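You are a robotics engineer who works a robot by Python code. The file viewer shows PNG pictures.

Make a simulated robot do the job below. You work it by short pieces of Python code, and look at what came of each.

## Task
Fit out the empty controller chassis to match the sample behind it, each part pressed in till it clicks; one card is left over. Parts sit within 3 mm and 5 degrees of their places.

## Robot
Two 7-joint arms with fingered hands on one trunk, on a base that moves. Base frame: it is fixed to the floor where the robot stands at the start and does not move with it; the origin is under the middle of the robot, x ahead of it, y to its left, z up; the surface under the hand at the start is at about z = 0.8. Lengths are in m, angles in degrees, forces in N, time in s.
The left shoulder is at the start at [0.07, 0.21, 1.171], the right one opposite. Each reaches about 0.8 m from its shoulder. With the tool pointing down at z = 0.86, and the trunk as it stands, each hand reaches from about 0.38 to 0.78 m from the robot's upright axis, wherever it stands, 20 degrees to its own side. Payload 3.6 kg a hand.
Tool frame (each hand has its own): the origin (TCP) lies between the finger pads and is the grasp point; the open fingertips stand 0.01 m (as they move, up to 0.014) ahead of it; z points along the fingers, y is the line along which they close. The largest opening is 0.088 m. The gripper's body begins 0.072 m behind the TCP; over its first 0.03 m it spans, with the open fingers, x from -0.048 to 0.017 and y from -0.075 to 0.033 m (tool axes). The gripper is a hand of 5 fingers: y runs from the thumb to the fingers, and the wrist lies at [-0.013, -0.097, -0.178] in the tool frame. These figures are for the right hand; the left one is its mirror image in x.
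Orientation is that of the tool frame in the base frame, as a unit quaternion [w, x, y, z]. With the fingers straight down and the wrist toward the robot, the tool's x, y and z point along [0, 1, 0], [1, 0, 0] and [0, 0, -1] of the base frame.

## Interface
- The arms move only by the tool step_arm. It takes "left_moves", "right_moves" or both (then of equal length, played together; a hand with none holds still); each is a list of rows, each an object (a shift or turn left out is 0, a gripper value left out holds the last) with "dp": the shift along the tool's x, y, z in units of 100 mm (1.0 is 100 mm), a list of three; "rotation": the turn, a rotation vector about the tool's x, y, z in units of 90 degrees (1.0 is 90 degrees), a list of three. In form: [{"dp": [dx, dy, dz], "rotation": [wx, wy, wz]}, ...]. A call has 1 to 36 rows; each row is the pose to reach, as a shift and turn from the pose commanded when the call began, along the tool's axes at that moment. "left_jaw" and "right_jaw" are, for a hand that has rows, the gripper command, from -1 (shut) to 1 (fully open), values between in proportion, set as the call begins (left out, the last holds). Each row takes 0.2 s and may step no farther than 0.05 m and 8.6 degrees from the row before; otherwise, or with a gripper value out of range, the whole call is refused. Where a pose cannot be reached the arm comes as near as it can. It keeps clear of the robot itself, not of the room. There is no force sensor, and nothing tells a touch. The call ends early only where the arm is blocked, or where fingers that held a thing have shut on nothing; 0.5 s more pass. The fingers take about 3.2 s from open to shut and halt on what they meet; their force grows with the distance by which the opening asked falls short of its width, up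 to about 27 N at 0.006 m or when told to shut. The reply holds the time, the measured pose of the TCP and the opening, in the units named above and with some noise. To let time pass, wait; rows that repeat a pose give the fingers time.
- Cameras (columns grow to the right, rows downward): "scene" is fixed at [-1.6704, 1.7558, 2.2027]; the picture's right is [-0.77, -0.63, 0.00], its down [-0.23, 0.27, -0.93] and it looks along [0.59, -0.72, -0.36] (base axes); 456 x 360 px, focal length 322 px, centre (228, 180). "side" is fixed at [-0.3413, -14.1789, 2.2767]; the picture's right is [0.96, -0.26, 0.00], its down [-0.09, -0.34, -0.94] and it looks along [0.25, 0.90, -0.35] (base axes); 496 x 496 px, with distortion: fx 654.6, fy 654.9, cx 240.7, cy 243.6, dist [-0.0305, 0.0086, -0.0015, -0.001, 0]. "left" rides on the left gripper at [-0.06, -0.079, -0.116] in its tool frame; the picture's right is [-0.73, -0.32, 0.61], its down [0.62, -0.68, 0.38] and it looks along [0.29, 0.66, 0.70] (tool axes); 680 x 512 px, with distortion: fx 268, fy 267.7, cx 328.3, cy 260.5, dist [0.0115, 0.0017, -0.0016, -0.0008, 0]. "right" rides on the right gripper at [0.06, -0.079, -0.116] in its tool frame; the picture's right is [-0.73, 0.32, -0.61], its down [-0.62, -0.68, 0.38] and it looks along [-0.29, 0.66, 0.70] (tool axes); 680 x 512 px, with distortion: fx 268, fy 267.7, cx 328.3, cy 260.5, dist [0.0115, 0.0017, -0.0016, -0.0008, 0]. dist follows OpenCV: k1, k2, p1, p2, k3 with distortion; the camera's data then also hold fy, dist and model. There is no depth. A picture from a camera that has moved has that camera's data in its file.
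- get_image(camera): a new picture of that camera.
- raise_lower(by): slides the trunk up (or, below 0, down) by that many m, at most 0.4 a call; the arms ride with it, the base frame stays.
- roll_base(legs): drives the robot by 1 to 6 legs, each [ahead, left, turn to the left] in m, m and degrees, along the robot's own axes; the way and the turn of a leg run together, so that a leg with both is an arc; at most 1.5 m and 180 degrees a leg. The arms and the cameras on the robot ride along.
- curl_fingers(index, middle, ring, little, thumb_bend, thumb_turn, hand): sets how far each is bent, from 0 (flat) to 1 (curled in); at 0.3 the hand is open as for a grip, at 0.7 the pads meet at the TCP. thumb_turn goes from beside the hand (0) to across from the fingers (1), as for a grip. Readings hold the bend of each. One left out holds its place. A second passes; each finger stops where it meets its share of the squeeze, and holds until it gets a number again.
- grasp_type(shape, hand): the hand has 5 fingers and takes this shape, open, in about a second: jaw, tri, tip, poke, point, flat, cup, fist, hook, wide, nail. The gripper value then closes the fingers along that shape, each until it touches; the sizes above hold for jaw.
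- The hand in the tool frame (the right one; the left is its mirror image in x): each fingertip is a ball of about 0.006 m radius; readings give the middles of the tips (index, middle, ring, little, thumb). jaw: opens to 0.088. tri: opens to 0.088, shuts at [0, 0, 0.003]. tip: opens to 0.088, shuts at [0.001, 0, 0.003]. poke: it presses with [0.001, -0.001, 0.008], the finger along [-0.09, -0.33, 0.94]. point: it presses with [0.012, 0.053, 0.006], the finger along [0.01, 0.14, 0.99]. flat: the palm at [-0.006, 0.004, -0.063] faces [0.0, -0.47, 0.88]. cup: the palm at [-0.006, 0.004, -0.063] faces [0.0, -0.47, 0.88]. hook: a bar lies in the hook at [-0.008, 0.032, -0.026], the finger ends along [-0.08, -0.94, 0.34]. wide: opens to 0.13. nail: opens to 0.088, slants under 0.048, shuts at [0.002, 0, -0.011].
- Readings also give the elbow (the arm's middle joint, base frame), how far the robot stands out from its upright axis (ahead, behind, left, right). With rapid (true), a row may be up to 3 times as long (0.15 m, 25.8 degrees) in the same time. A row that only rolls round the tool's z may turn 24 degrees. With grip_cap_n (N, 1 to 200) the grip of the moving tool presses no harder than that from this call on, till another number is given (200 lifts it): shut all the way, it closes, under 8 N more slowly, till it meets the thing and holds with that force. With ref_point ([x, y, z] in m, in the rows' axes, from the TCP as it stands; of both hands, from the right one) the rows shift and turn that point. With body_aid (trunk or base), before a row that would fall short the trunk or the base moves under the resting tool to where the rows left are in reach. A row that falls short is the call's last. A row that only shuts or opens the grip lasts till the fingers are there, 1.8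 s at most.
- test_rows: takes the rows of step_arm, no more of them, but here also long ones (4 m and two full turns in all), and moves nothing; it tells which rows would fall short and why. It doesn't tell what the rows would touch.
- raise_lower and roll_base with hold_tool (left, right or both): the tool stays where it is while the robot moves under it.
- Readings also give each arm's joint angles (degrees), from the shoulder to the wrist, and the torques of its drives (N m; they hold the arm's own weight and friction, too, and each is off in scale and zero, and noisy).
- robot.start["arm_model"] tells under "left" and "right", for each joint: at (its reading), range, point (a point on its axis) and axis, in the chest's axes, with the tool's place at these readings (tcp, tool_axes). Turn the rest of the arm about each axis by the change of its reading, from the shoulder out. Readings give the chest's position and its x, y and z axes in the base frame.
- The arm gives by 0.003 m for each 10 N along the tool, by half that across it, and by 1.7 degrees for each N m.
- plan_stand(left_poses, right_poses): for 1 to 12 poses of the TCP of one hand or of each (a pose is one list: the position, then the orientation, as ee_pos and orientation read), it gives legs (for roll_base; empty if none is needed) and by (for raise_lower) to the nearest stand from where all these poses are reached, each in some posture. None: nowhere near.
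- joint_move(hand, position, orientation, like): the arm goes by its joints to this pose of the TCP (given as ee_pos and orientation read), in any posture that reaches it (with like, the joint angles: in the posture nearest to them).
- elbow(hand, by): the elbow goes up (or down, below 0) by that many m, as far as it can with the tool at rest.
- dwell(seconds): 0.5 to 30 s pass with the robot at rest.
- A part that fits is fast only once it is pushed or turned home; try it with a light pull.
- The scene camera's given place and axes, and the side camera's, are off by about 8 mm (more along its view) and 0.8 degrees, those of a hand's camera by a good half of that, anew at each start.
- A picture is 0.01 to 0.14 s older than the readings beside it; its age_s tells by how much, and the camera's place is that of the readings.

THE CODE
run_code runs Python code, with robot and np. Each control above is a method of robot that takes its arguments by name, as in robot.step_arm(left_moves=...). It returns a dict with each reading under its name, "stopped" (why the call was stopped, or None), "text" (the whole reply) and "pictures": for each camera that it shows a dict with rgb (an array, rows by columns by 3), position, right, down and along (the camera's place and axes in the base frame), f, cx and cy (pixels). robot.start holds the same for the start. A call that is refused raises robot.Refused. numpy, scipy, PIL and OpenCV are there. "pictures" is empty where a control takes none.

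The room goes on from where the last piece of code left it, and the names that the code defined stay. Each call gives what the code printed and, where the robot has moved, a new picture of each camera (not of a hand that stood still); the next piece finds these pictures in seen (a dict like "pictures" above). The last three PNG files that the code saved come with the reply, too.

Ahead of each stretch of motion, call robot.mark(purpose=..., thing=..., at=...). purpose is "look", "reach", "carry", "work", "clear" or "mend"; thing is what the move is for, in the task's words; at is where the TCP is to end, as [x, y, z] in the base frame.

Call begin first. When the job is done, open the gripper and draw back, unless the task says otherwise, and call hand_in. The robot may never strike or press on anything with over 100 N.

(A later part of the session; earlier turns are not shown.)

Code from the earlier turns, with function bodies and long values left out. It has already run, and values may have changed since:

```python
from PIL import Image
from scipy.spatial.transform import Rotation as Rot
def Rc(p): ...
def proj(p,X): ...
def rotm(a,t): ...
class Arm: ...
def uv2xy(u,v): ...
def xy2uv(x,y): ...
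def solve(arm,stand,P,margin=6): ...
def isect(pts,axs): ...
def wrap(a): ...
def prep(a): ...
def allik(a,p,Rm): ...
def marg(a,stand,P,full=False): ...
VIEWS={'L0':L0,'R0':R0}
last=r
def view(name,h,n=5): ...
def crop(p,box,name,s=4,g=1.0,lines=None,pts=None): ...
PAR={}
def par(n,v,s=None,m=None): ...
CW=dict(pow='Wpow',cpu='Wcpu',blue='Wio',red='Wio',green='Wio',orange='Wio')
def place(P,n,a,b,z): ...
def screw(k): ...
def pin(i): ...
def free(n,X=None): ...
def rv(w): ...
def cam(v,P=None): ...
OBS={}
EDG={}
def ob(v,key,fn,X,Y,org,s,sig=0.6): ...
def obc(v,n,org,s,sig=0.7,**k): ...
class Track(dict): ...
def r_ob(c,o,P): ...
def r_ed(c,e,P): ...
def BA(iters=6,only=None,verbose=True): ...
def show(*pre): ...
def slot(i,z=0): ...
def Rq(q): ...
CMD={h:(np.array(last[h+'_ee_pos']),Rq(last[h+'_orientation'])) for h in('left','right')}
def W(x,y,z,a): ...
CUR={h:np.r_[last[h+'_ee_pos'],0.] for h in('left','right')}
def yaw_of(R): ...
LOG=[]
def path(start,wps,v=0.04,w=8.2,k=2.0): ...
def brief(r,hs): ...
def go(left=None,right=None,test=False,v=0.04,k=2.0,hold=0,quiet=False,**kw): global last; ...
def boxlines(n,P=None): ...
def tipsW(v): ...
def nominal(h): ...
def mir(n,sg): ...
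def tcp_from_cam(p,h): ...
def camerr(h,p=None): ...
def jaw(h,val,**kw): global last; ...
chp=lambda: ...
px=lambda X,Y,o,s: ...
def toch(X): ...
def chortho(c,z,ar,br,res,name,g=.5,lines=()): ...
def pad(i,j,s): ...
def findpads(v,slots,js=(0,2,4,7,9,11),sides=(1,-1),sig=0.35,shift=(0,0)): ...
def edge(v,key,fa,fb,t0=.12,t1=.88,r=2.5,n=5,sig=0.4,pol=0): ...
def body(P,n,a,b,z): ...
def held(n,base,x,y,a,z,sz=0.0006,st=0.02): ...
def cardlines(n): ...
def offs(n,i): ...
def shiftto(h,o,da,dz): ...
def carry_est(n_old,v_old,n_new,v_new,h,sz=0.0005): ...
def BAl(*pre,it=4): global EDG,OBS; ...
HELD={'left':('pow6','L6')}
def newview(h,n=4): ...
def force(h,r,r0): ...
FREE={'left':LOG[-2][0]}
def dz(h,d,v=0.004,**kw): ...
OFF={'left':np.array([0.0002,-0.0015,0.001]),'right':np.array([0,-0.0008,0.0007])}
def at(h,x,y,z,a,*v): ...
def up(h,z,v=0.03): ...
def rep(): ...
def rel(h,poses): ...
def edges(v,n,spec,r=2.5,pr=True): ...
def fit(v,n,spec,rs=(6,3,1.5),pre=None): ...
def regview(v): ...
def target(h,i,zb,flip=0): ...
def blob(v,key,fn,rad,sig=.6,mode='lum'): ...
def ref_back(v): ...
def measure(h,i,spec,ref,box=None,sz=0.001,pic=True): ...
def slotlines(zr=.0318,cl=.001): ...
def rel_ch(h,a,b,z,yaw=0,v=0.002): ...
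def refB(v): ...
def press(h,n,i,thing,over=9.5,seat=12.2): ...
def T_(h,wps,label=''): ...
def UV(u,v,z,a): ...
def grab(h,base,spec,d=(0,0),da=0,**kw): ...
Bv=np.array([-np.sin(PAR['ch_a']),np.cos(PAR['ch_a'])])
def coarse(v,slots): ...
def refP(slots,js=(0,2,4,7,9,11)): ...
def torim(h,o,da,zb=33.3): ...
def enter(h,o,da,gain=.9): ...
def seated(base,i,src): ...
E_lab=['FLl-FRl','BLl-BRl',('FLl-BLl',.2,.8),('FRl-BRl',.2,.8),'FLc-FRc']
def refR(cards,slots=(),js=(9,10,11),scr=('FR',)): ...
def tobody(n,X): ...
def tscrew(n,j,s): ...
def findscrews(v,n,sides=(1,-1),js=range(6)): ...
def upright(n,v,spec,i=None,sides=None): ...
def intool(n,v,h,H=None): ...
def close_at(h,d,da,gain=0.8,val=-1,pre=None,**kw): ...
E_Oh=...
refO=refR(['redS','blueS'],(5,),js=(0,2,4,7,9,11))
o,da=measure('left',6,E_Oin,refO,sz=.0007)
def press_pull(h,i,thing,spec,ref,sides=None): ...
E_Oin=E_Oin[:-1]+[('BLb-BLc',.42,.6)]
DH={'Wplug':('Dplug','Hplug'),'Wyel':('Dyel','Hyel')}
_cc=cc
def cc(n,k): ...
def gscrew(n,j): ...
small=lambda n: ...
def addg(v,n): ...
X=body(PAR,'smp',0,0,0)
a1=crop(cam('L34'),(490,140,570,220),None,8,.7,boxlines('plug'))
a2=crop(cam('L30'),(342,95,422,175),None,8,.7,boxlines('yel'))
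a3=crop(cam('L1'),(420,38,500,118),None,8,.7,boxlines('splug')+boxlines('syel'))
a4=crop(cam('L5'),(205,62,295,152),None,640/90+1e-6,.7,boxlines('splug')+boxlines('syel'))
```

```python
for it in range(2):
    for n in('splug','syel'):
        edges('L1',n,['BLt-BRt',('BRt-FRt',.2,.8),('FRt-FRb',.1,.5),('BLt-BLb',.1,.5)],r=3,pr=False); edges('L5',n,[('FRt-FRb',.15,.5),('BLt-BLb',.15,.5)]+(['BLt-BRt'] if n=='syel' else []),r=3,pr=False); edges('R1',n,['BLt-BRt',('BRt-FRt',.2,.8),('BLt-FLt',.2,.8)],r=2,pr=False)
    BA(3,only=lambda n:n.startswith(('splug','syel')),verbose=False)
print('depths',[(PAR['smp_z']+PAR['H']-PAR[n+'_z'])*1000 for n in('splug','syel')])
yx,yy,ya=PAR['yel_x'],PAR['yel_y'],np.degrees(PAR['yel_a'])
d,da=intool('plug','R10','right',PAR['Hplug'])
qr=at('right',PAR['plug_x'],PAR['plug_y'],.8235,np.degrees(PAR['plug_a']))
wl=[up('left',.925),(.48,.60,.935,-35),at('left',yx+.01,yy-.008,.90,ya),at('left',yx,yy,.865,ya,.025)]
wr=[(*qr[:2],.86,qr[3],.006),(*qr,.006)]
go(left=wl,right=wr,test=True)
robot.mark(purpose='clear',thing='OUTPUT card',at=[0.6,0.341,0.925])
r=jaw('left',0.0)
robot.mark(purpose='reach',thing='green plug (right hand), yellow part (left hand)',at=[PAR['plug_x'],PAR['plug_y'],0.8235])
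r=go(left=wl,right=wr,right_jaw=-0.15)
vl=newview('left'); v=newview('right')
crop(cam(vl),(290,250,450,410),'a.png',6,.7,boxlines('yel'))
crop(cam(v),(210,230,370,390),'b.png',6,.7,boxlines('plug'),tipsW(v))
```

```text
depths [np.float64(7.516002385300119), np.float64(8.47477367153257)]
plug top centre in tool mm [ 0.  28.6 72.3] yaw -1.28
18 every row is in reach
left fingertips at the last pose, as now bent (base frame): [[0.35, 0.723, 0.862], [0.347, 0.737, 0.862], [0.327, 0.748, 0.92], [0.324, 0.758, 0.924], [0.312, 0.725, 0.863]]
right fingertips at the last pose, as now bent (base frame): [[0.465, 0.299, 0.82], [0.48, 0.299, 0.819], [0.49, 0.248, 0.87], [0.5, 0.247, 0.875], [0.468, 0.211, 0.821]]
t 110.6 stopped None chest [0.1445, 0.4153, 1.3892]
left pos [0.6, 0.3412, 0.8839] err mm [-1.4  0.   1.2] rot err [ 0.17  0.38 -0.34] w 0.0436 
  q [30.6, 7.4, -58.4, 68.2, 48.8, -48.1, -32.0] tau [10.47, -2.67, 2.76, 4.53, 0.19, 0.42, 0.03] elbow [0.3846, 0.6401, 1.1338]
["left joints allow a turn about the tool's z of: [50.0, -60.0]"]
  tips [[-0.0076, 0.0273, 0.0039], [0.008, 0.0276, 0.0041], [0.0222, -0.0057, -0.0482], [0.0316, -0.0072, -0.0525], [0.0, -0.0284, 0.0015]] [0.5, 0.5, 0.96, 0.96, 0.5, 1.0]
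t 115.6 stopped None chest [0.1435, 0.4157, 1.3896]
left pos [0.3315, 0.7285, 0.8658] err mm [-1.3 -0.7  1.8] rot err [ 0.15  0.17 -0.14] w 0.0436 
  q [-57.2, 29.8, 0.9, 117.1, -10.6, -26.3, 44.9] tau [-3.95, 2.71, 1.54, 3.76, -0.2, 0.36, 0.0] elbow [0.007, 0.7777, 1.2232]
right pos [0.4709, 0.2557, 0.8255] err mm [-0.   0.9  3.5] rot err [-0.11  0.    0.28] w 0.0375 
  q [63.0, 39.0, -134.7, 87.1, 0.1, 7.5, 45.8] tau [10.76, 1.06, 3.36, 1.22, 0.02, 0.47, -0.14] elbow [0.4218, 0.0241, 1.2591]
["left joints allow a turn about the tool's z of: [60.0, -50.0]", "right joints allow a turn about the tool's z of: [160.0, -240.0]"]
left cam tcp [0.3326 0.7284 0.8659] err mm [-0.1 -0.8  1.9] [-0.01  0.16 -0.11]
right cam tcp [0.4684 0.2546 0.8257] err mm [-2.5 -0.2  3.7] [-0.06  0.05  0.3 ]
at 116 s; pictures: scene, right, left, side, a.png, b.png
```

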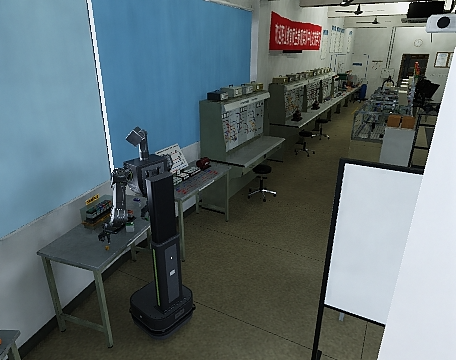

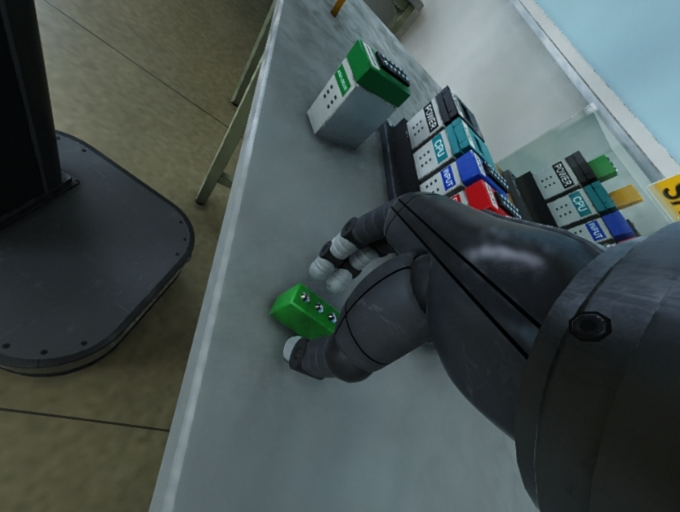

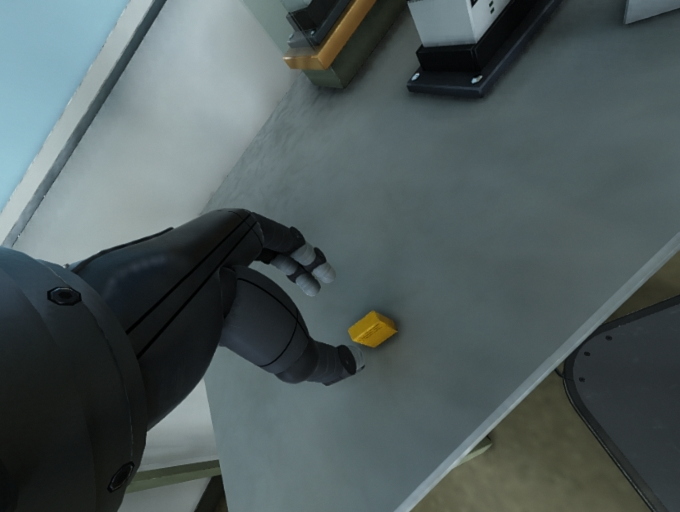

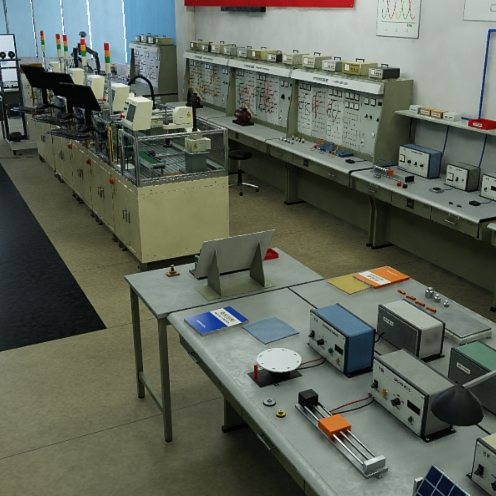

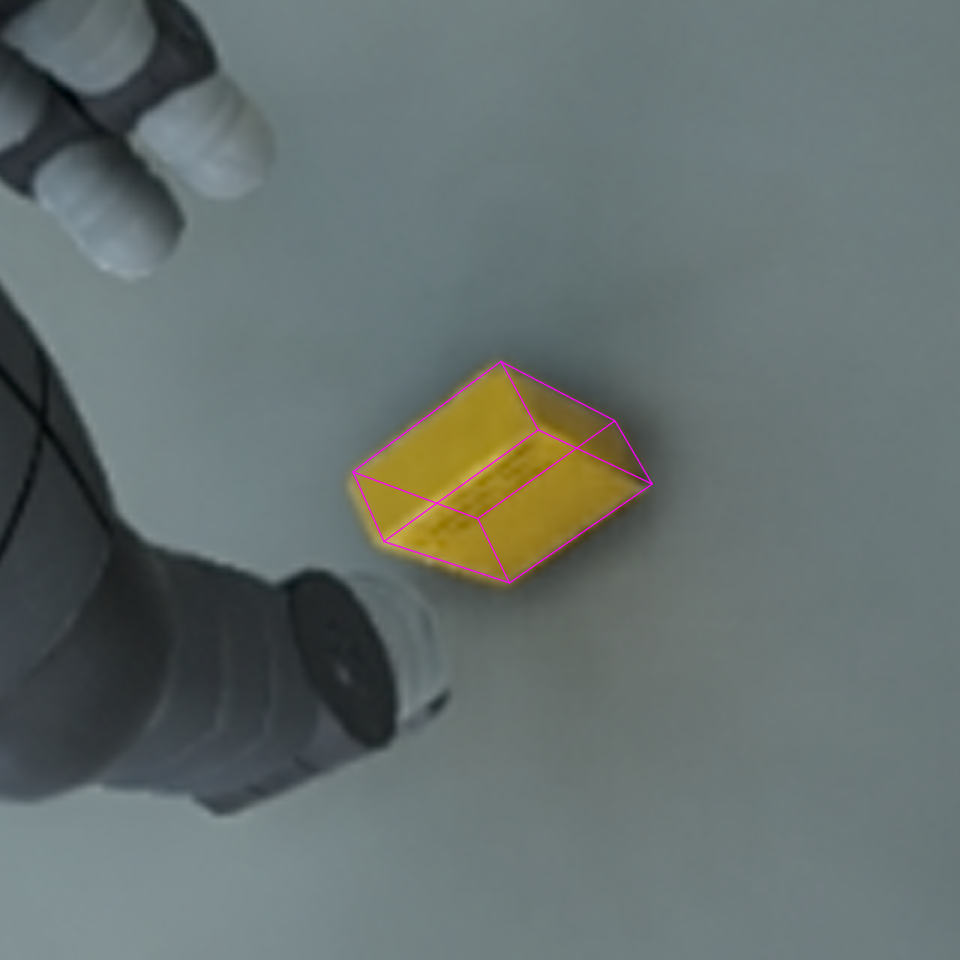

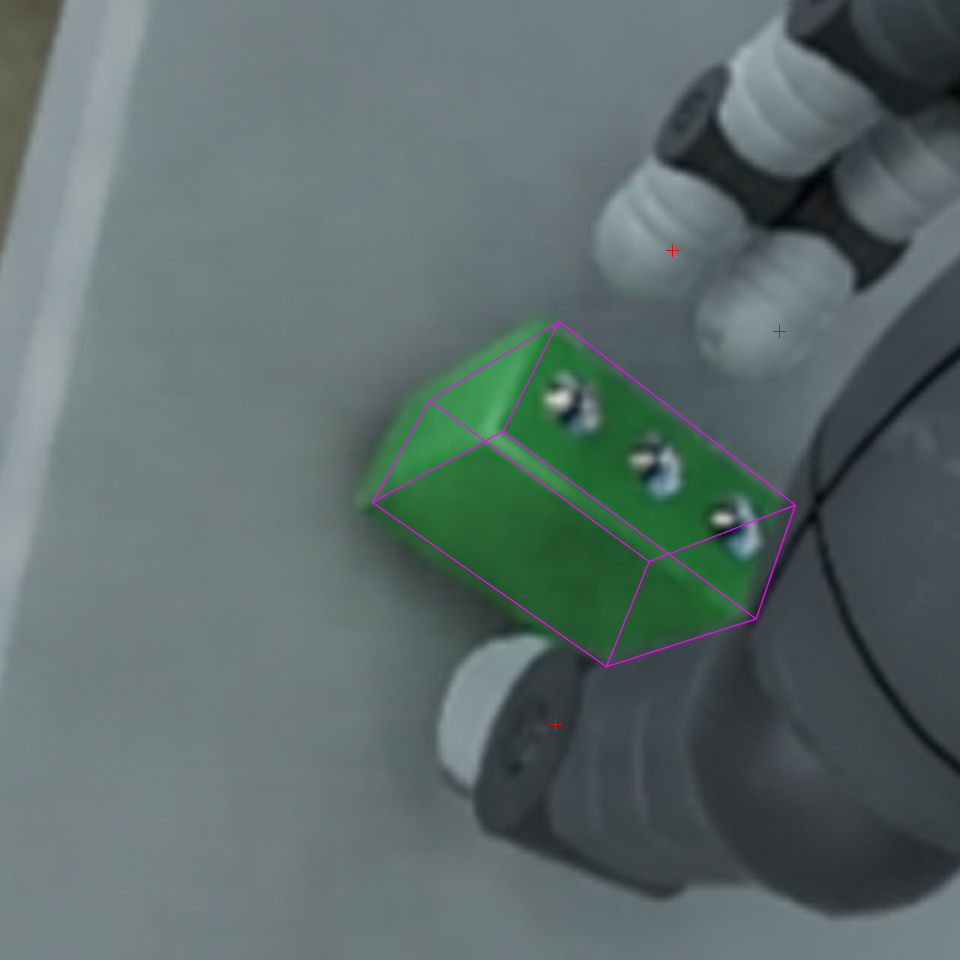

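```python
E_P=[('FLb-FRb',.1,.65),('BLt-BRt',.1,.85),('BLt-BLb',.15,.85),('FLb-BLb',.2,.8)]
fit('R11','plug',E_P,rs=(4,2,1.5),pre=lambda:addg('R11','plug'))
E_Y=['FLb-FRb','BLt-BRt',('BLt-FLt',.2,.8),('FLt-FLb',.15,.85),('BRt-BRb',.15,.85),('FRb-BRb',.2,.8)]
fit('L37','yel',E_Y,rs=(3,1.5))
edges('R11','green',['FRc-BRc','FLc-FRc','FRb-BRb','FLb-FRb',('FLc-FLb',.1,.9)],r=2.5,pr=False)
BA(4,only=lambda n:small(n) or n.startswith(('R11_','L37_')),verbose=False); show('plug','yel','green','Wpl','Dp','Hp','Wy','Dy','Hy','gs','gz','R11','L37')
d,da=intool('plug','R11','right',PAR['Hplug']); intool('yel','L37','left',PAR['Hyel']); print(last['right_fingertips'])
crop(cam('R11'),(210,230,370,390),'b.png',6,.7,boxlines('plug'),[gscrew('plug',j)(PAR) for j in(1,0,-1)])
```

```text
rms px 0.56 bad: [(('R11', 'gplug0'), [-1.6, -1.2]), (('R11', 'gplug-1'), [-1.7, -0.8])]
rms px 0.56 bad: [(('R11', 'gplug0'), [-1.6, -1.1]), (('R11', 'gplug-1'), [-1.7, -0.8])]
rms px 0.56 bad: [(('R11', 'gplug0'), [-1.6, -1.1]), (('R11', 'gplug-1'), [-1.7, -0.8])]
rms px 0.34 bad: []
rms px 0.35 bad: []
green_x=428.8±0.2  green_y=457.2±0.3  green_a=40.28±0.55°  Wplug=31.1±0.1  Dplug=13.2±0.2  Hplug=24.6±0.3  Wyel=23.7±0.1  Dyel=9.4±0.2  Hyel=29.1±0.3  gs=10.2±0.2  gz=2.0±0.3  plug_x=469.9±0.1  plug_y=255.1±0.1  plug_a=87.08±0.39°  yel_x=332.3±0.2  yel_y=727.4±0.2  yel_a=6.01±0.70°  L37_t0=-0.3±0.4  L37_r0=-0.01±0.08°  L37_t1=-0.8±0.4  L37_r1=-0.01±0.08°  L37_t2=0.6±0.7  L37_r2=0.01±0.09°  R11_t0=2.0±0.3  R11_r0=-0.01±0.07°  R11_t1=1.6±0.2  R11_r1=0.01±0.08°  R11_t2=-1.5±0.4  R11_r2=0.07±0.07°
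plug top centre in tool mm [ 0.4 -1.1 -1.9] yaw -0.19
yel top centre in tool mm [-0.2  0.  35.8] yaw -0.34
[[0.0074, 0.0247, 0.0027], [-0.0073, 0.0246, 0.0019], [-0.0206, -0.0059, -0.0467], [-0.0311, -0.008, -0.0516], [-0.0008, -0.0249, 0.0022]]
at 116 s; pictures: b.png
```

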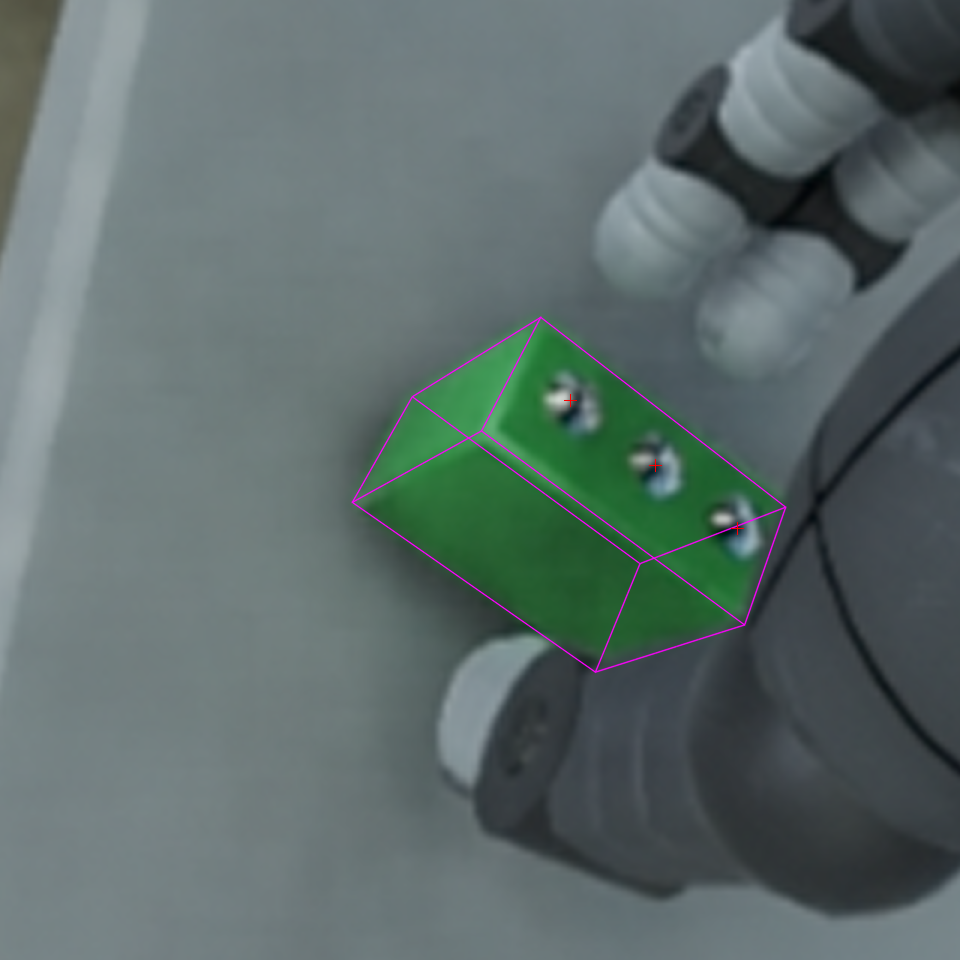

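```python
q=CUR['right'].copy(); q[:2]+=0.6*d[:2]; q[2]-=0.0018
r=go(right=[q],k=0.5,right_jaw=-0.45)
r=jaw('right',-1,grip_cap_n=20)
v=newview('right'); n='plug'+v[1:]; held(n,'plug',PAR['plug_x'],PAR['plug_y'],np.degrees(PAR['plug_a']),0,sz=.0004,st=.05); HELD['right']=(n,v)
for i in range(3): PAR[f'{v}_t{i}']=PAR[f'R11_t{i}']
crop(cam(v),(210,230,370,390),'b.png',6,.7,boxlines(n),[gscrew(n,j)(PAR) for j in(1,0,-1)])
```

```text
t 116.4 stopped None chest [0.1435, 0.4157, 1.3896]
right pos [0.4688, 0.2546, 0.8213] err mm [-1.8  0.4  1.1] rot err [0.   0.   0.28] w 0.0235 
  q [62.4, 38.9, -134.4, 86.3, 0.0, 7.8, 45.5] tau [10.5, 1.13, 3.33, 1.37, 0.03, 0.44, -0.12] elbow [0.4223, 0.0269, 1.2529]
["right joints allow a turn about the tool's z of: [160.0, -240.0]"]
t 117.9 stopped None chest [0.1434, 0.4157, 1.3896]
right pos [0.4689, 0.2546, 0.8212] err mm [-1.7  0.4  1. ] rot err [-0.11  0.    0.28] w 0.0101 
  q [62.4, 38.9, -134.3, 86.3, 0.0, 7.8, 45.5] tau [10.77, 0.97, 3.32, 1.4, 0.02, 0.44, -0.1] elbow [0.4223, 0.0269, 1.2529]
["right joints allow a turn about the tool's z of: [160.0, -240.0]"]
  tips [[0.0075, 0.0096, 0.003], [-0.0071, 0.0097, 0.0027], [-0.0206, -0.0059, -0.0514], [-0.0307, -0.0068, -0.0559], [-0.0001, -0.0091, 0.0019]] [0.66, 0.67, 0.98, 0.99, 0.64, 1.0]
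right cam tcp [0.469  0.2544 0.8212] err mm [-1.6  0.2  1. ] [-0.05  0.14  0.29]
at 118 s; pictures: scene, right, side, b.png
```

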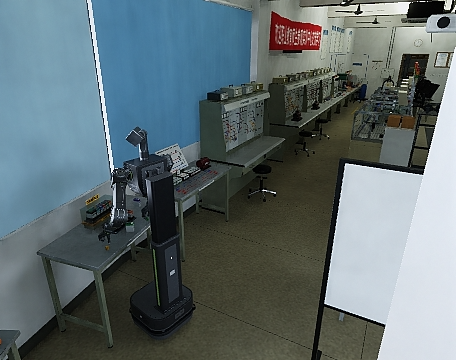

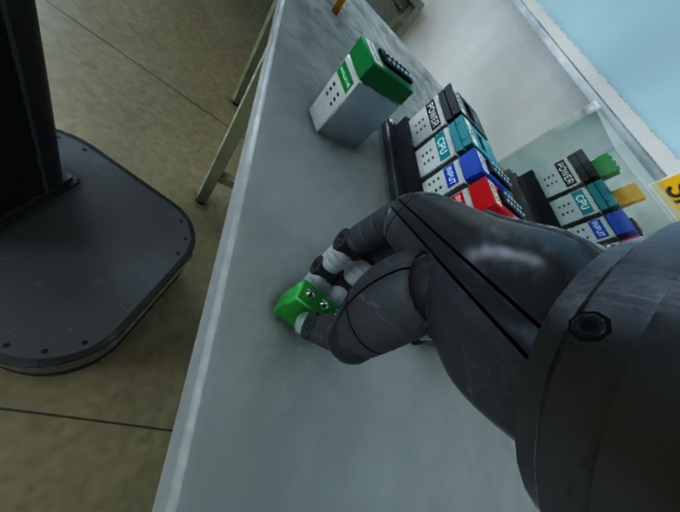

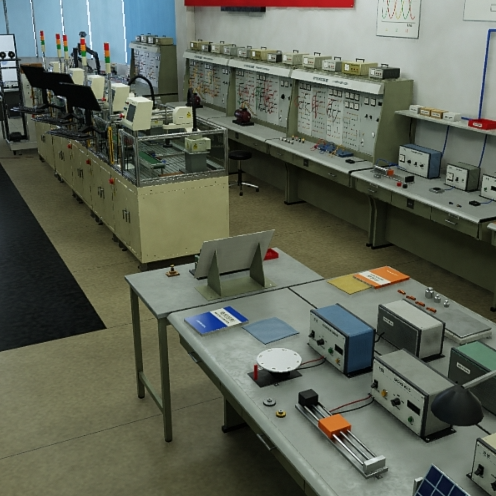

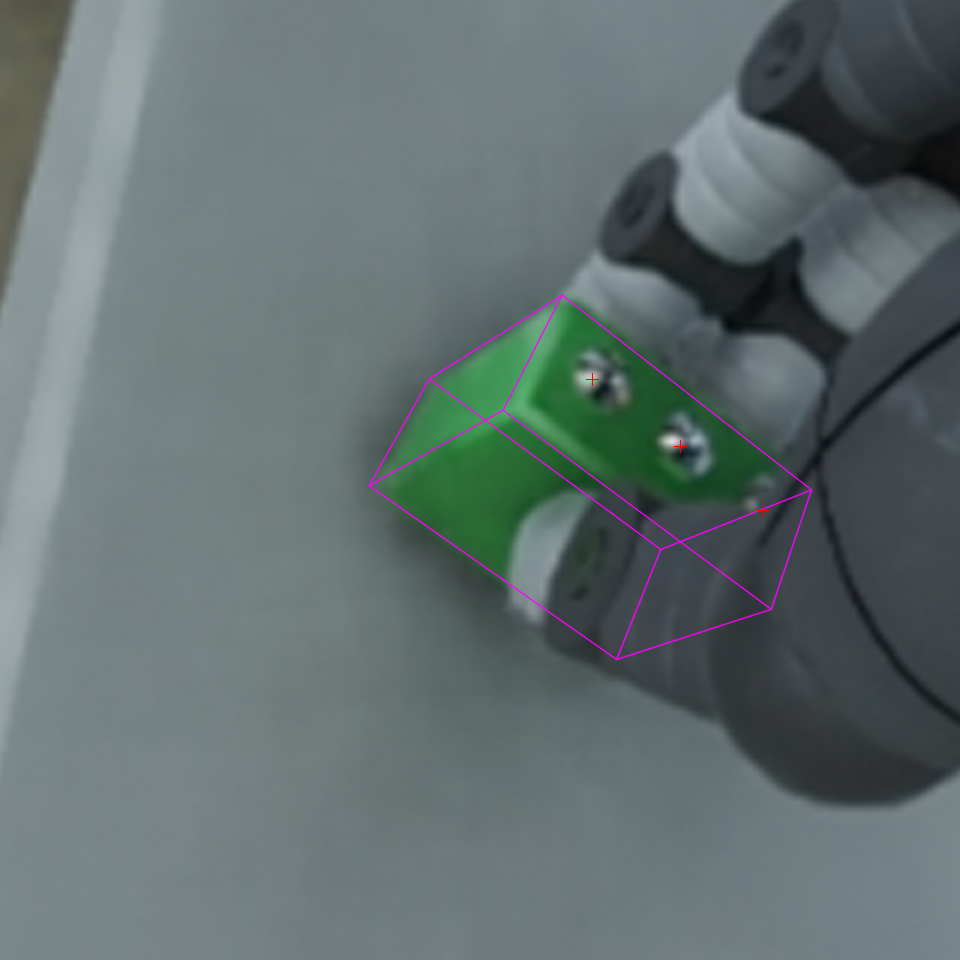

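```python
def gblob(v,key,fn,rad=.0026,sig=.5):
    c=cam(v); a=c['rgb'].astype(float); g=-(a[...,1]-(a[...,0]+a[...,2])/2)
    X=fn(PAR); u0=proj(c,X)[0]; u=u0.copy(); R=rad*c['f']/((X-c['position'])@c['along']); n=int(R*2)+2
    for it in range(10):
        xs,ys=np.meshgrid(np.arange(-n,n+1)+round(u[0]),np.arange(-n,n+1)+round(u[1])); w=g[ys,xs]; rr=np.hypot(xs-u[0],ys-u[1]); m=np.clip(1.25*R-rr,0,1)
        lo=np.median(w[(rr>1.1*R)&(rr<1.6*R)]); w=np.clip(w-lo,0,None)**2*m
        u=np.array([(w*xs).sum(),(w*ys).sum()])/w.sum()
    if np.linalg.norm(u-u0)<5: OBS[(v,key)]=(fn,u,sig); return (u-u0).round(1)
def addg(v,n,js=(1,0,-1)): return [gblob(v,f'g{n}{j}',gscrew(n,j)) for j in js]
print(addg('R11','plug'),addg('R10','plug'),addg('L34','plug'))
BA(3,only=lambda n:(small(n) or n.startswith(('R11_',))) and not n.startswith('plug12'),verbose=False); show('Wpl','Dp','Hp','gs','gz')
E_Ph=[('FLb-FRb',.08,.45),('BLt-BRt',.08,.8),('BLt-BLb',.15,.85),('FLb-BLb',.2,.8)]
fit('R12','plug12',E_Ph,rs=(3,1.5),pre=lambda:addg('R12','plug12',(1,0))); intool('plug12','R12','right',PAR['Hplug']); show('plug12')
ZT=PAR['powS_z']+PAR['H']
def socket(S_,z=0): return body(PAR,S_,0,0,PAR['H']+z)
def target2(h,S_,zb):
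    n,v=HELD[h]; x,R=tcp_from_cam(VIEWS[v],h); x=x+np.array([PAR[f'{v}_t{k}'] for k in range(3)])
    dyaw=np.degrees(wrap(PAR[S_+'_a']-PAR[n+'_a'])); d=Rot.from_euler('z',dyaw,degrees=True).apply(x-body(PAR,n,0,0,0))
    return np.r_[socket(S_,zb)+d-OFF[h],CUR[h][3]+dyaw]
OFF['right']=np.array([-.001,.0005,.0008])
T=target2('right','powS',.008); print(T)
wr=[(*CUR['right'][:2],.86,85,.025),(.49,.33,.94,65),(*(T[:2]-.005*Bv),.942,T[3]),(*T,.012)]
go(right=wr,test=True)
robot.mark(purpose='carry',thing='green plug',at=[T[0],T[1],0.902])
r=go(right=wr); FREE['right']=r; print(r['right_fingertips'])
v=newview('right'); n='plug'+v[1:]; carry_est(*HELD['right'],n,v,'right',sz=.0007); HELD['right']=(n,v)
crop(cam(v),(190,220,390,420),'b.png',6,.6,boxlines(n)+cardlines('powS')+cardlines('cpuS'))
```

```text
[array([1.1, 0.8]), array([ 0.3, -0.2]), array([ 0.6, -0.1])] [array([0.2, 0.6]), array([0. , 0.2]), array([-0.2, -0.3])] [array([-0.4,  0.4]), array([0.1, 0.4]), array([1. , 0.2])]
Wplug=31.1±0.1  Dplug=13.2±0.2  Hplug=24.5±0.3  gs=9.9±0.1  gz=2.0±0.2
rms px 0.13 bad: []
rms px 0.16 bad: []
plug12 top centre in tool mm [ 0.   0.5 -5.3] yaw -0.3
plug12_x=468.8±1.0  plug12_y=253.8±1.0  plug12_a=86.97±0.94°  plug12_z=0.1±0.4  plug12_ta=49.2±12.2  plug12_tb=-8.9±10.3
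[ 0.53159829  0.53436655  0.91530223 20.58095103]
15 every row is in reach
right fingertips at the last pose, as now bent (base frame): [[0.536, 0.546, 0.913], [0.542, 0.531, 0.913], [0.532, 0.513, 0.967], [0.534, 0.504, 0.972], [0.521, 0.531, 0.914]]
t 122.2 stopped None chest [0.1421, 0.419, 1.3914]
right pos [0.5301, 0.5352, 0.9182] err mm [-1.5  0.8  2.9] rot err [-0.19  0.13  0.29] w 0.0079 
  q [53.4, 3.2, -108.2, 88.0, 13.1, -67.3, 89.5] tau [11.7, -4.25, 5.13, 2.43, -0.38, 0.19, -0.08] elbow [0.4504, 0.2136, 1.1999]
["right joints allow a turn about the tool's z of: [20.0, -70.0]"]
[[0.0047, 0.0098, 0.0028], [-0.007, 0.01, 0.0029], [-0.0213, -0.0037, -0.0551], [-0.0309, -0.0051, -0.0587], [-0.0004, -0.0112, 0.0023]]
right cam tcp [0.5295 0.5342 0.9183] err mm [-2.1 -0.2  3. ] [0.04 0.12 0.26]
at 122 s; pictures: scene, right, side, b.png
```

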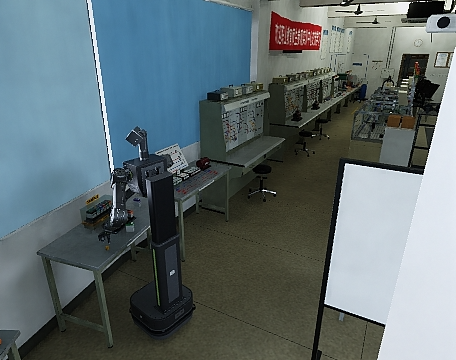

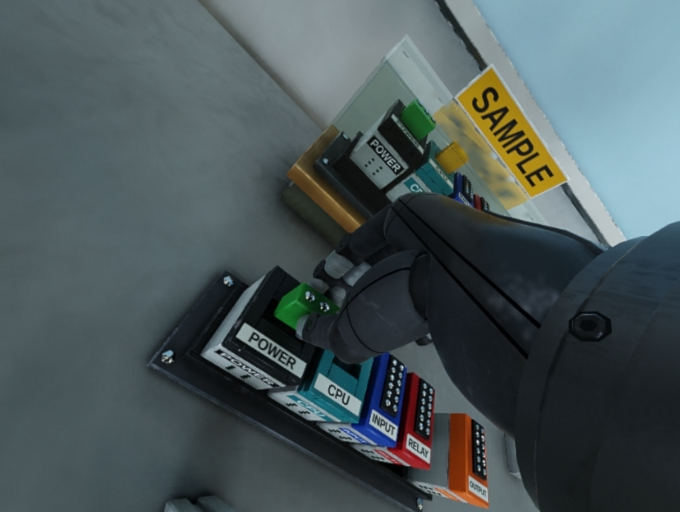

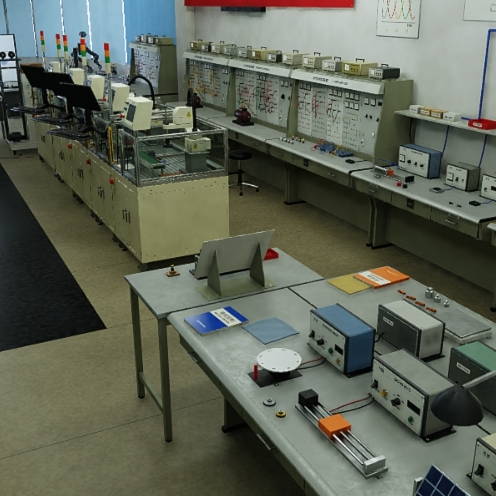

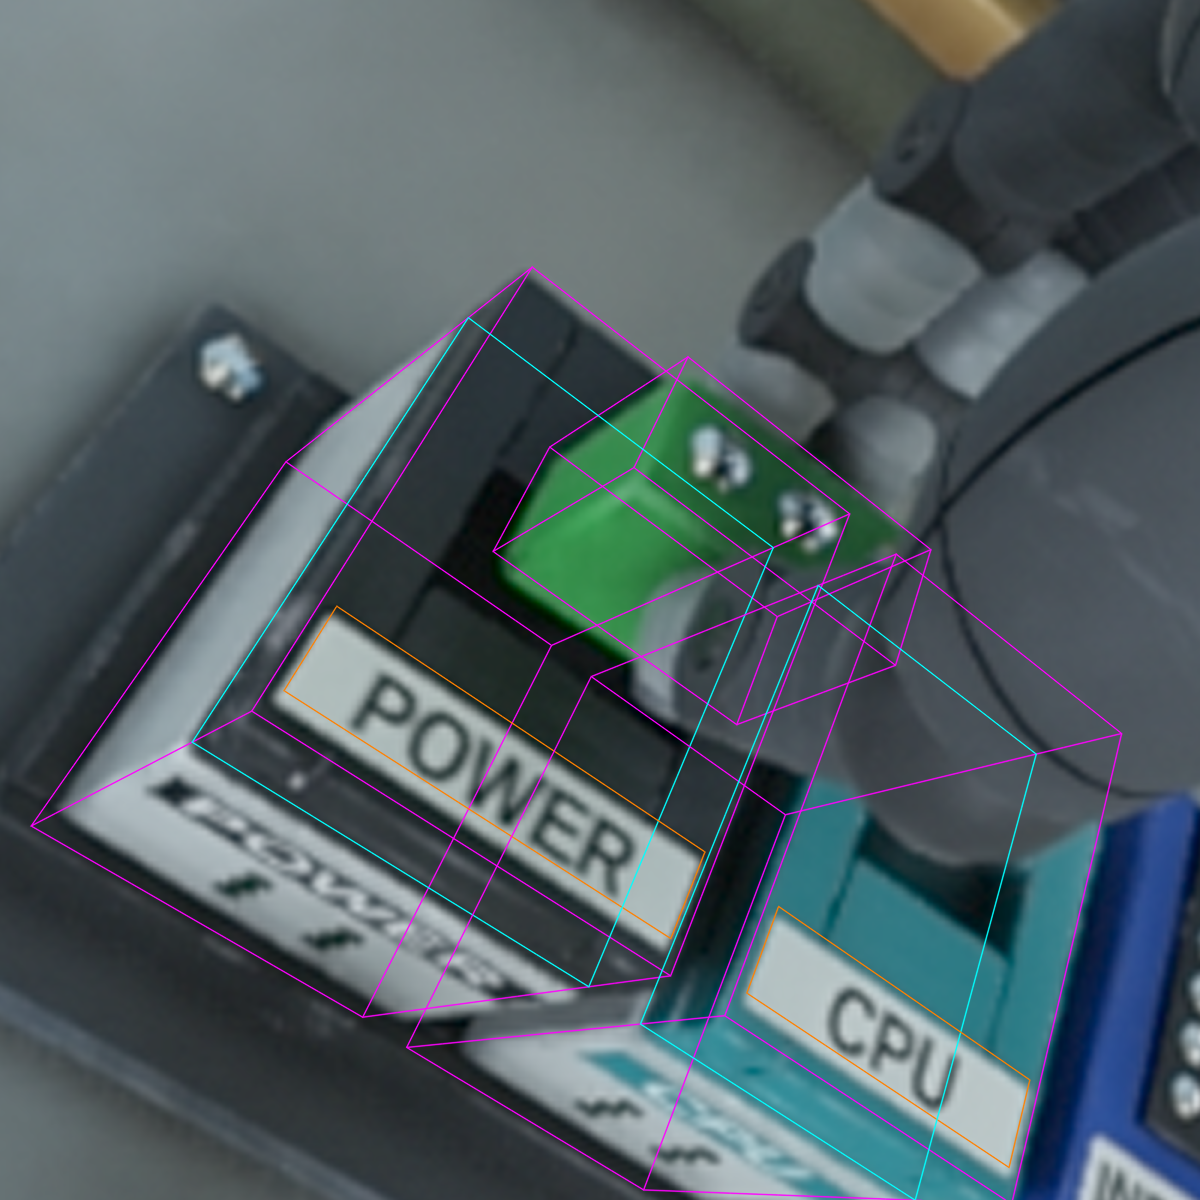

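```python
import io,contextlib
def offs2(n,S_):
    o=tobody(S_,body(PAR,n,0,0,0))[0]-[0,0,PAR['H']]; da=np.degrees(wrap(PAR[n+'_a']-PAR[S_+'_a']))
    print(n,'foot offset from socket (a,b,z) mm',(o*1000).round(2),'yaw',round(da,2),'tilt a,b',np.degrees([PAR[n+'_ta'],PAR[n+'_tb']]).round(2)); return o,da
def socklines(S_):
    d,w=(.0074,.0162) if S_=='powS' else (.0054,.0123); c=[body(PAR,S_,x*d,y*w,PAR['H']) for x,y in((1,1),(1,-1),(-1,-1),(-1,1))]
    return [(c[k],c[(k+1)%4],(255,255,0)) for k in range(4)]
def refPow(v):
    edges(v,'powS',E_lab+['FLc-BLc',('BLt-BRt',.05,.35),('BLc-BLb',.05,.5)],r=4,pr=False); edges(v,'cpuS',E_lab,r=4,pr=False); edges(v,'blueS',E_lab[:2],r=3,pr=False)
    for k in('FL','BL'): blob(v,'s'+k,screw(k),.0035,.8)
def measure2(h,S_,spec,ref,pre=None,sz=.0004,v=None,prev=None):
    n0,v0=prev or HELD[h]; v=v or newview(h); n=n0.rstrip('0123456789')+v[1:]; HELD[h]=(n,v)
    with contextlib.redirect_stdout(io.StringIO()):
        for it in range(3): ref(v); BAl(v)
    ca,cb=cam(v0),cam(v); T=lambda X:(Rc(ca)@(X-ca['position']))@Rc(cb)+cb['position']
    O=T(body(PAR,n0,0,0,0)); A=T(body(PAR,n0,1,0,0))-O; Z=T(body(PAR,n0,0,0,1))-O; a=np.arctan2(A[1],A[0])
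    held(n,n0,O[0],O[1],np.degrees(a),O[2]-PAR['zt'],sz,.06); PAR[n+'_ta']=Z[0]*np.cos(a)+Z[1]*np.sin(a); PAR[n+'_tb']=-Z[0]*np.sin(a)+Z[1]*np.cos(a)
    print('if unslipped:',end=' '); offs2(n,S_)
    with contextlib.redirect_stdout(io.StringIO()): fit(v,n,spec,rs=(4,2),pre=(lambda:pre(v,n)) if pre else None)
    fit(v,n,spec,rs=(1.5,),pre=(lambda:pre(v,n)) if pre else None)
    crop(cam(v),(235,255,355,375) if h=='right' else (295,255,415,375),'b.png',8,.5,boxlines(n)+socklines(S_))
    return offs2(n,S_)
preP=lambda v,n:addg(v,n,(1,0))
o,da=measure2('right','powS',E_Ph,refPow,preP,v='R13',prev=('plug12','R12'))
```

```text
if unslipped: plug13 foot offset from socket (a,b,z) mm [ 0.16 -0.75  9.54] yaw -0.08 tilt a,b [ 2.84 -0.58]
rms px 0.53 bad: [(('R13', 'epowSBLc-BLb'), [-1.5, -2.5, -3.8, 0.5, 0.5])]
plug13 foot offset from socket (a,b,z) mm [-0.75 -1.86  9.72] yaw 2.43 tilt a,b [2.72 0.25]
at 122 s; pictures: b.png
```

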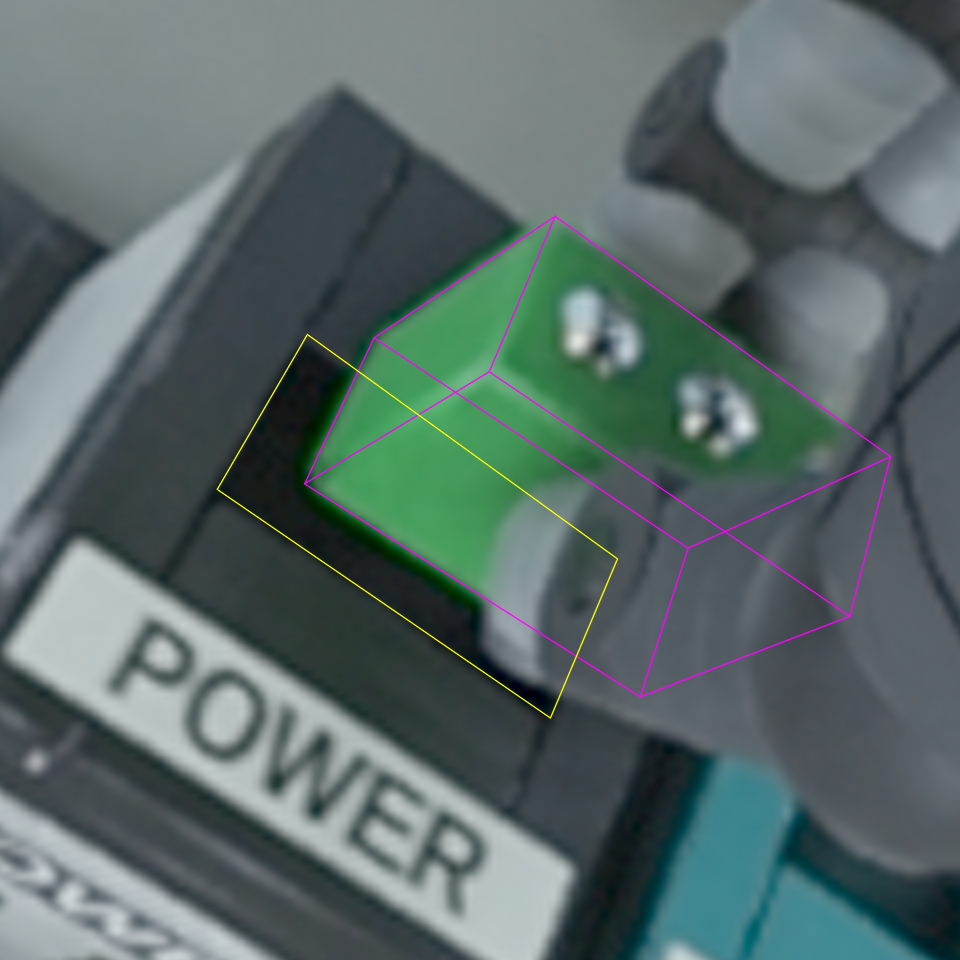

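```python
def refPow(v):
    edges(v,'powS',E_lab+['FLc-BLc',('BLt-BRt',.05,.35)],r=4,pr=False); edges(v,'cpuS',E_lab,r=4,pr=False); edges(v,'blueS',E_lab[:2],r=3,pr=False)
    for k in('FL','BL'): blob(v,'s'+k,screw(k),.0035,.8)
EDG.pop(('R13','epowSBLc-BLb'))
r=torim('right',o,da*.9,zb=2.6); print(r['right_fingertips'])
o,da=measure2('right','powS',E_Ph,refPow,preP)
```

```text
t 123.3 stopped None chest [0.142, 0.4191, 1.3915]
right pos [0.529, 0.5361, 0.9102] err mm [-2.7 -0.3  2. ] rot err [-0.14  0.39  0.16] w 0.0085 
  q [52.0, 2.1, -107.9, 85.9, 12.4, -68.3, 91.1] tau [10.77, -3.92, 5.21, 2.42, -0.51, 0.18, -0.1] elbow [0.4454, 0.2195, 1.1965]
["right joints allow a turn about the tool's z of: [40.0, -70.0]"]
[[0.0047, 0.0098, 0.0028], [-0.007, 0.01, 0.0029], [-0.0211, -0.0032, -0.0555], [-0.0309, -0.0051, -0.0587], [-0.0004, -0.0112, 0.0023]]
right cam tcp [0.5295 0.537  0.9109] err mm [-2.1  0.6  2.8] [-0.07  0.3  -0.09]
if unslipped: plug14 foot offset from socket (a,b,z) mm [-1.27 -0.17  2.19] yaw -0.07 tilt a,b [2.96 0.34]
rms px 0.23 bad: []
plug14 foot offset from socket (a,b,z) mm [-1.12  0.05  2.29] yaw -0.62 tilt a,b [ 2.71 -0.38]
at 123 s; pictures: scene, right, side, b.png
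```

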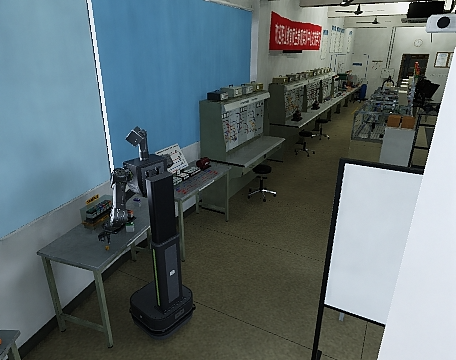

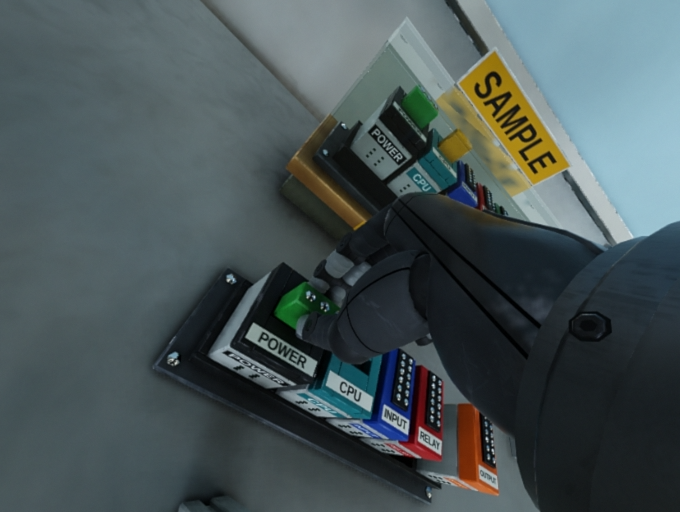

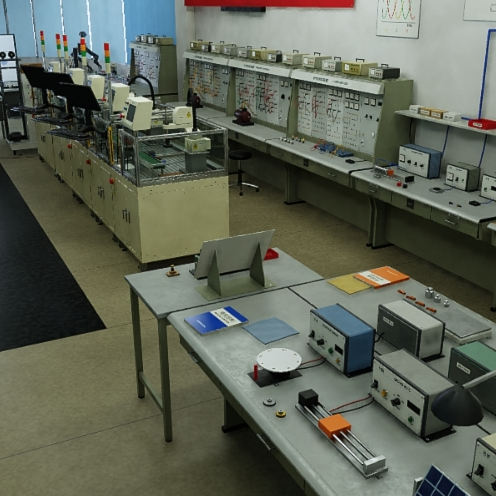

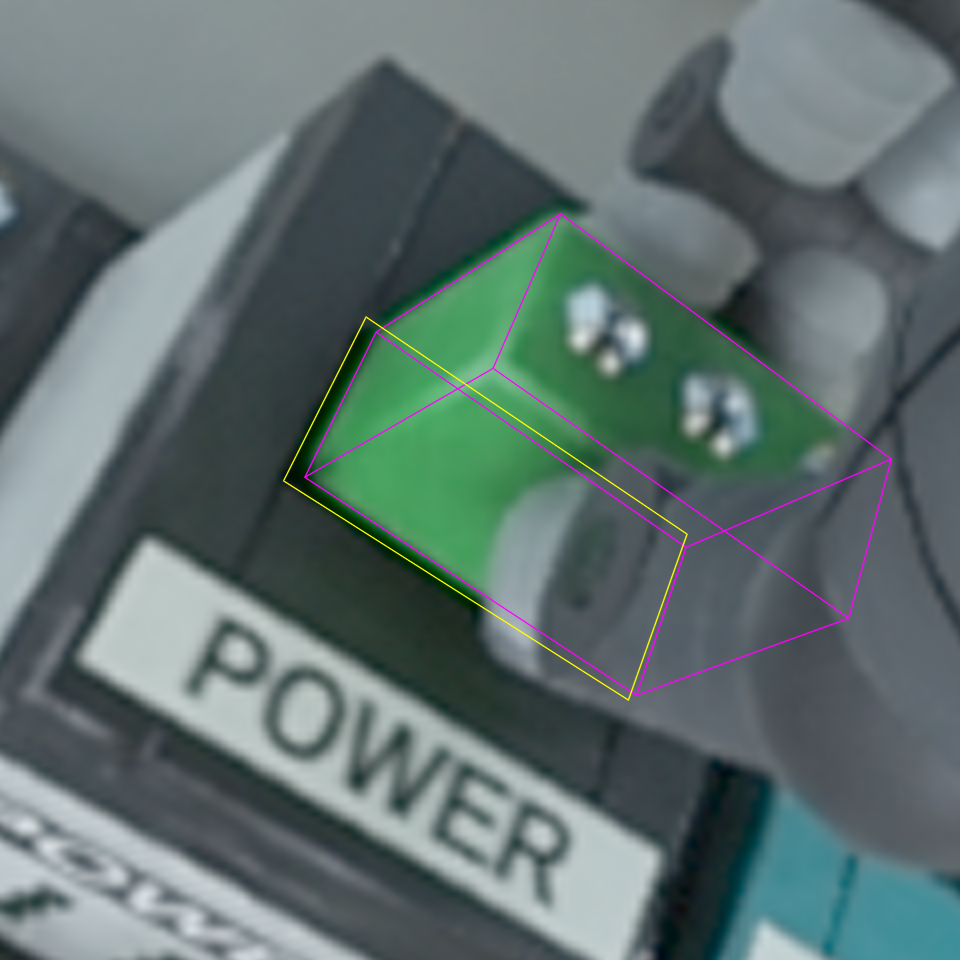

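```python
def enter2(h,o,da,gain=.95,depth=2.7):
    d=o[2]*1000; a,b=-o[0]*1000*gain,-o[1]*1000*gain
    r=go(**{h:[rel_ch(h,a,b,-max(d-1.2,0.1),-da*.8,.0012),rel_ch(h,a,b,-d-depth,-da*.8,.0015)]},k=1.0); print(np.array(r[h+'_fingertips'])[[0,1,4]].tolist()); return force(h,r,FREE[h])
F=enter2('right',o,da*.6)
E_Pin=[('BLt-BRt',.08,.8),('BLt-BLb',.15,.6)]
o,da=measure2('right','powS',E_Pin,refPow,preP)
```

```text
t 124.7 stopped None chest [0.1416, 0.419, 1.3914]
right pos [0.5303, 0.5369, 0.9046] err mm [-2.4  0.2  1.4] rot err [0.07 0.09 0.11] w 0.0084 
  q [51.6, 2.1, -108.1, 84.9, 11.6, -67.0, 91.0] tau [11.86, -3.43, 5.46, 2.05, -0.63, 0.09, -0.12] elbow [0.4457, 0.2208, 1.1936]
["right joints allow a turn about the tool's z of: [20.0, -70.0]"]
[[0.0067, 0.0081, 0.0038], [-0.007, 0.01, 0.0029], [-0.0004, -0.0112, 0.0023]]
force on hand N [-1.1  0.2 -0.2]
right cam tcp [0.5294 0.5364 0.9071] err mm [-3.2 -0.3  3.9] [0.17 0.06 0.2 ]
if unslipped: plug15 foot offset from socket (a,b,z) mm [ 0.23 -0.29 -2.4 ] yaw -0.07 tilt a,b [ 2.36 -0.57]
rms px 0.22 bad: []
plug15 foot offset from socket (a,b,z) mm [ 1.43 -0.2  -2.41] yaw 1.64 tilt a,b [-0.44 -1.26]
at 125 s; pictures: scene, right, side, b.png
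```

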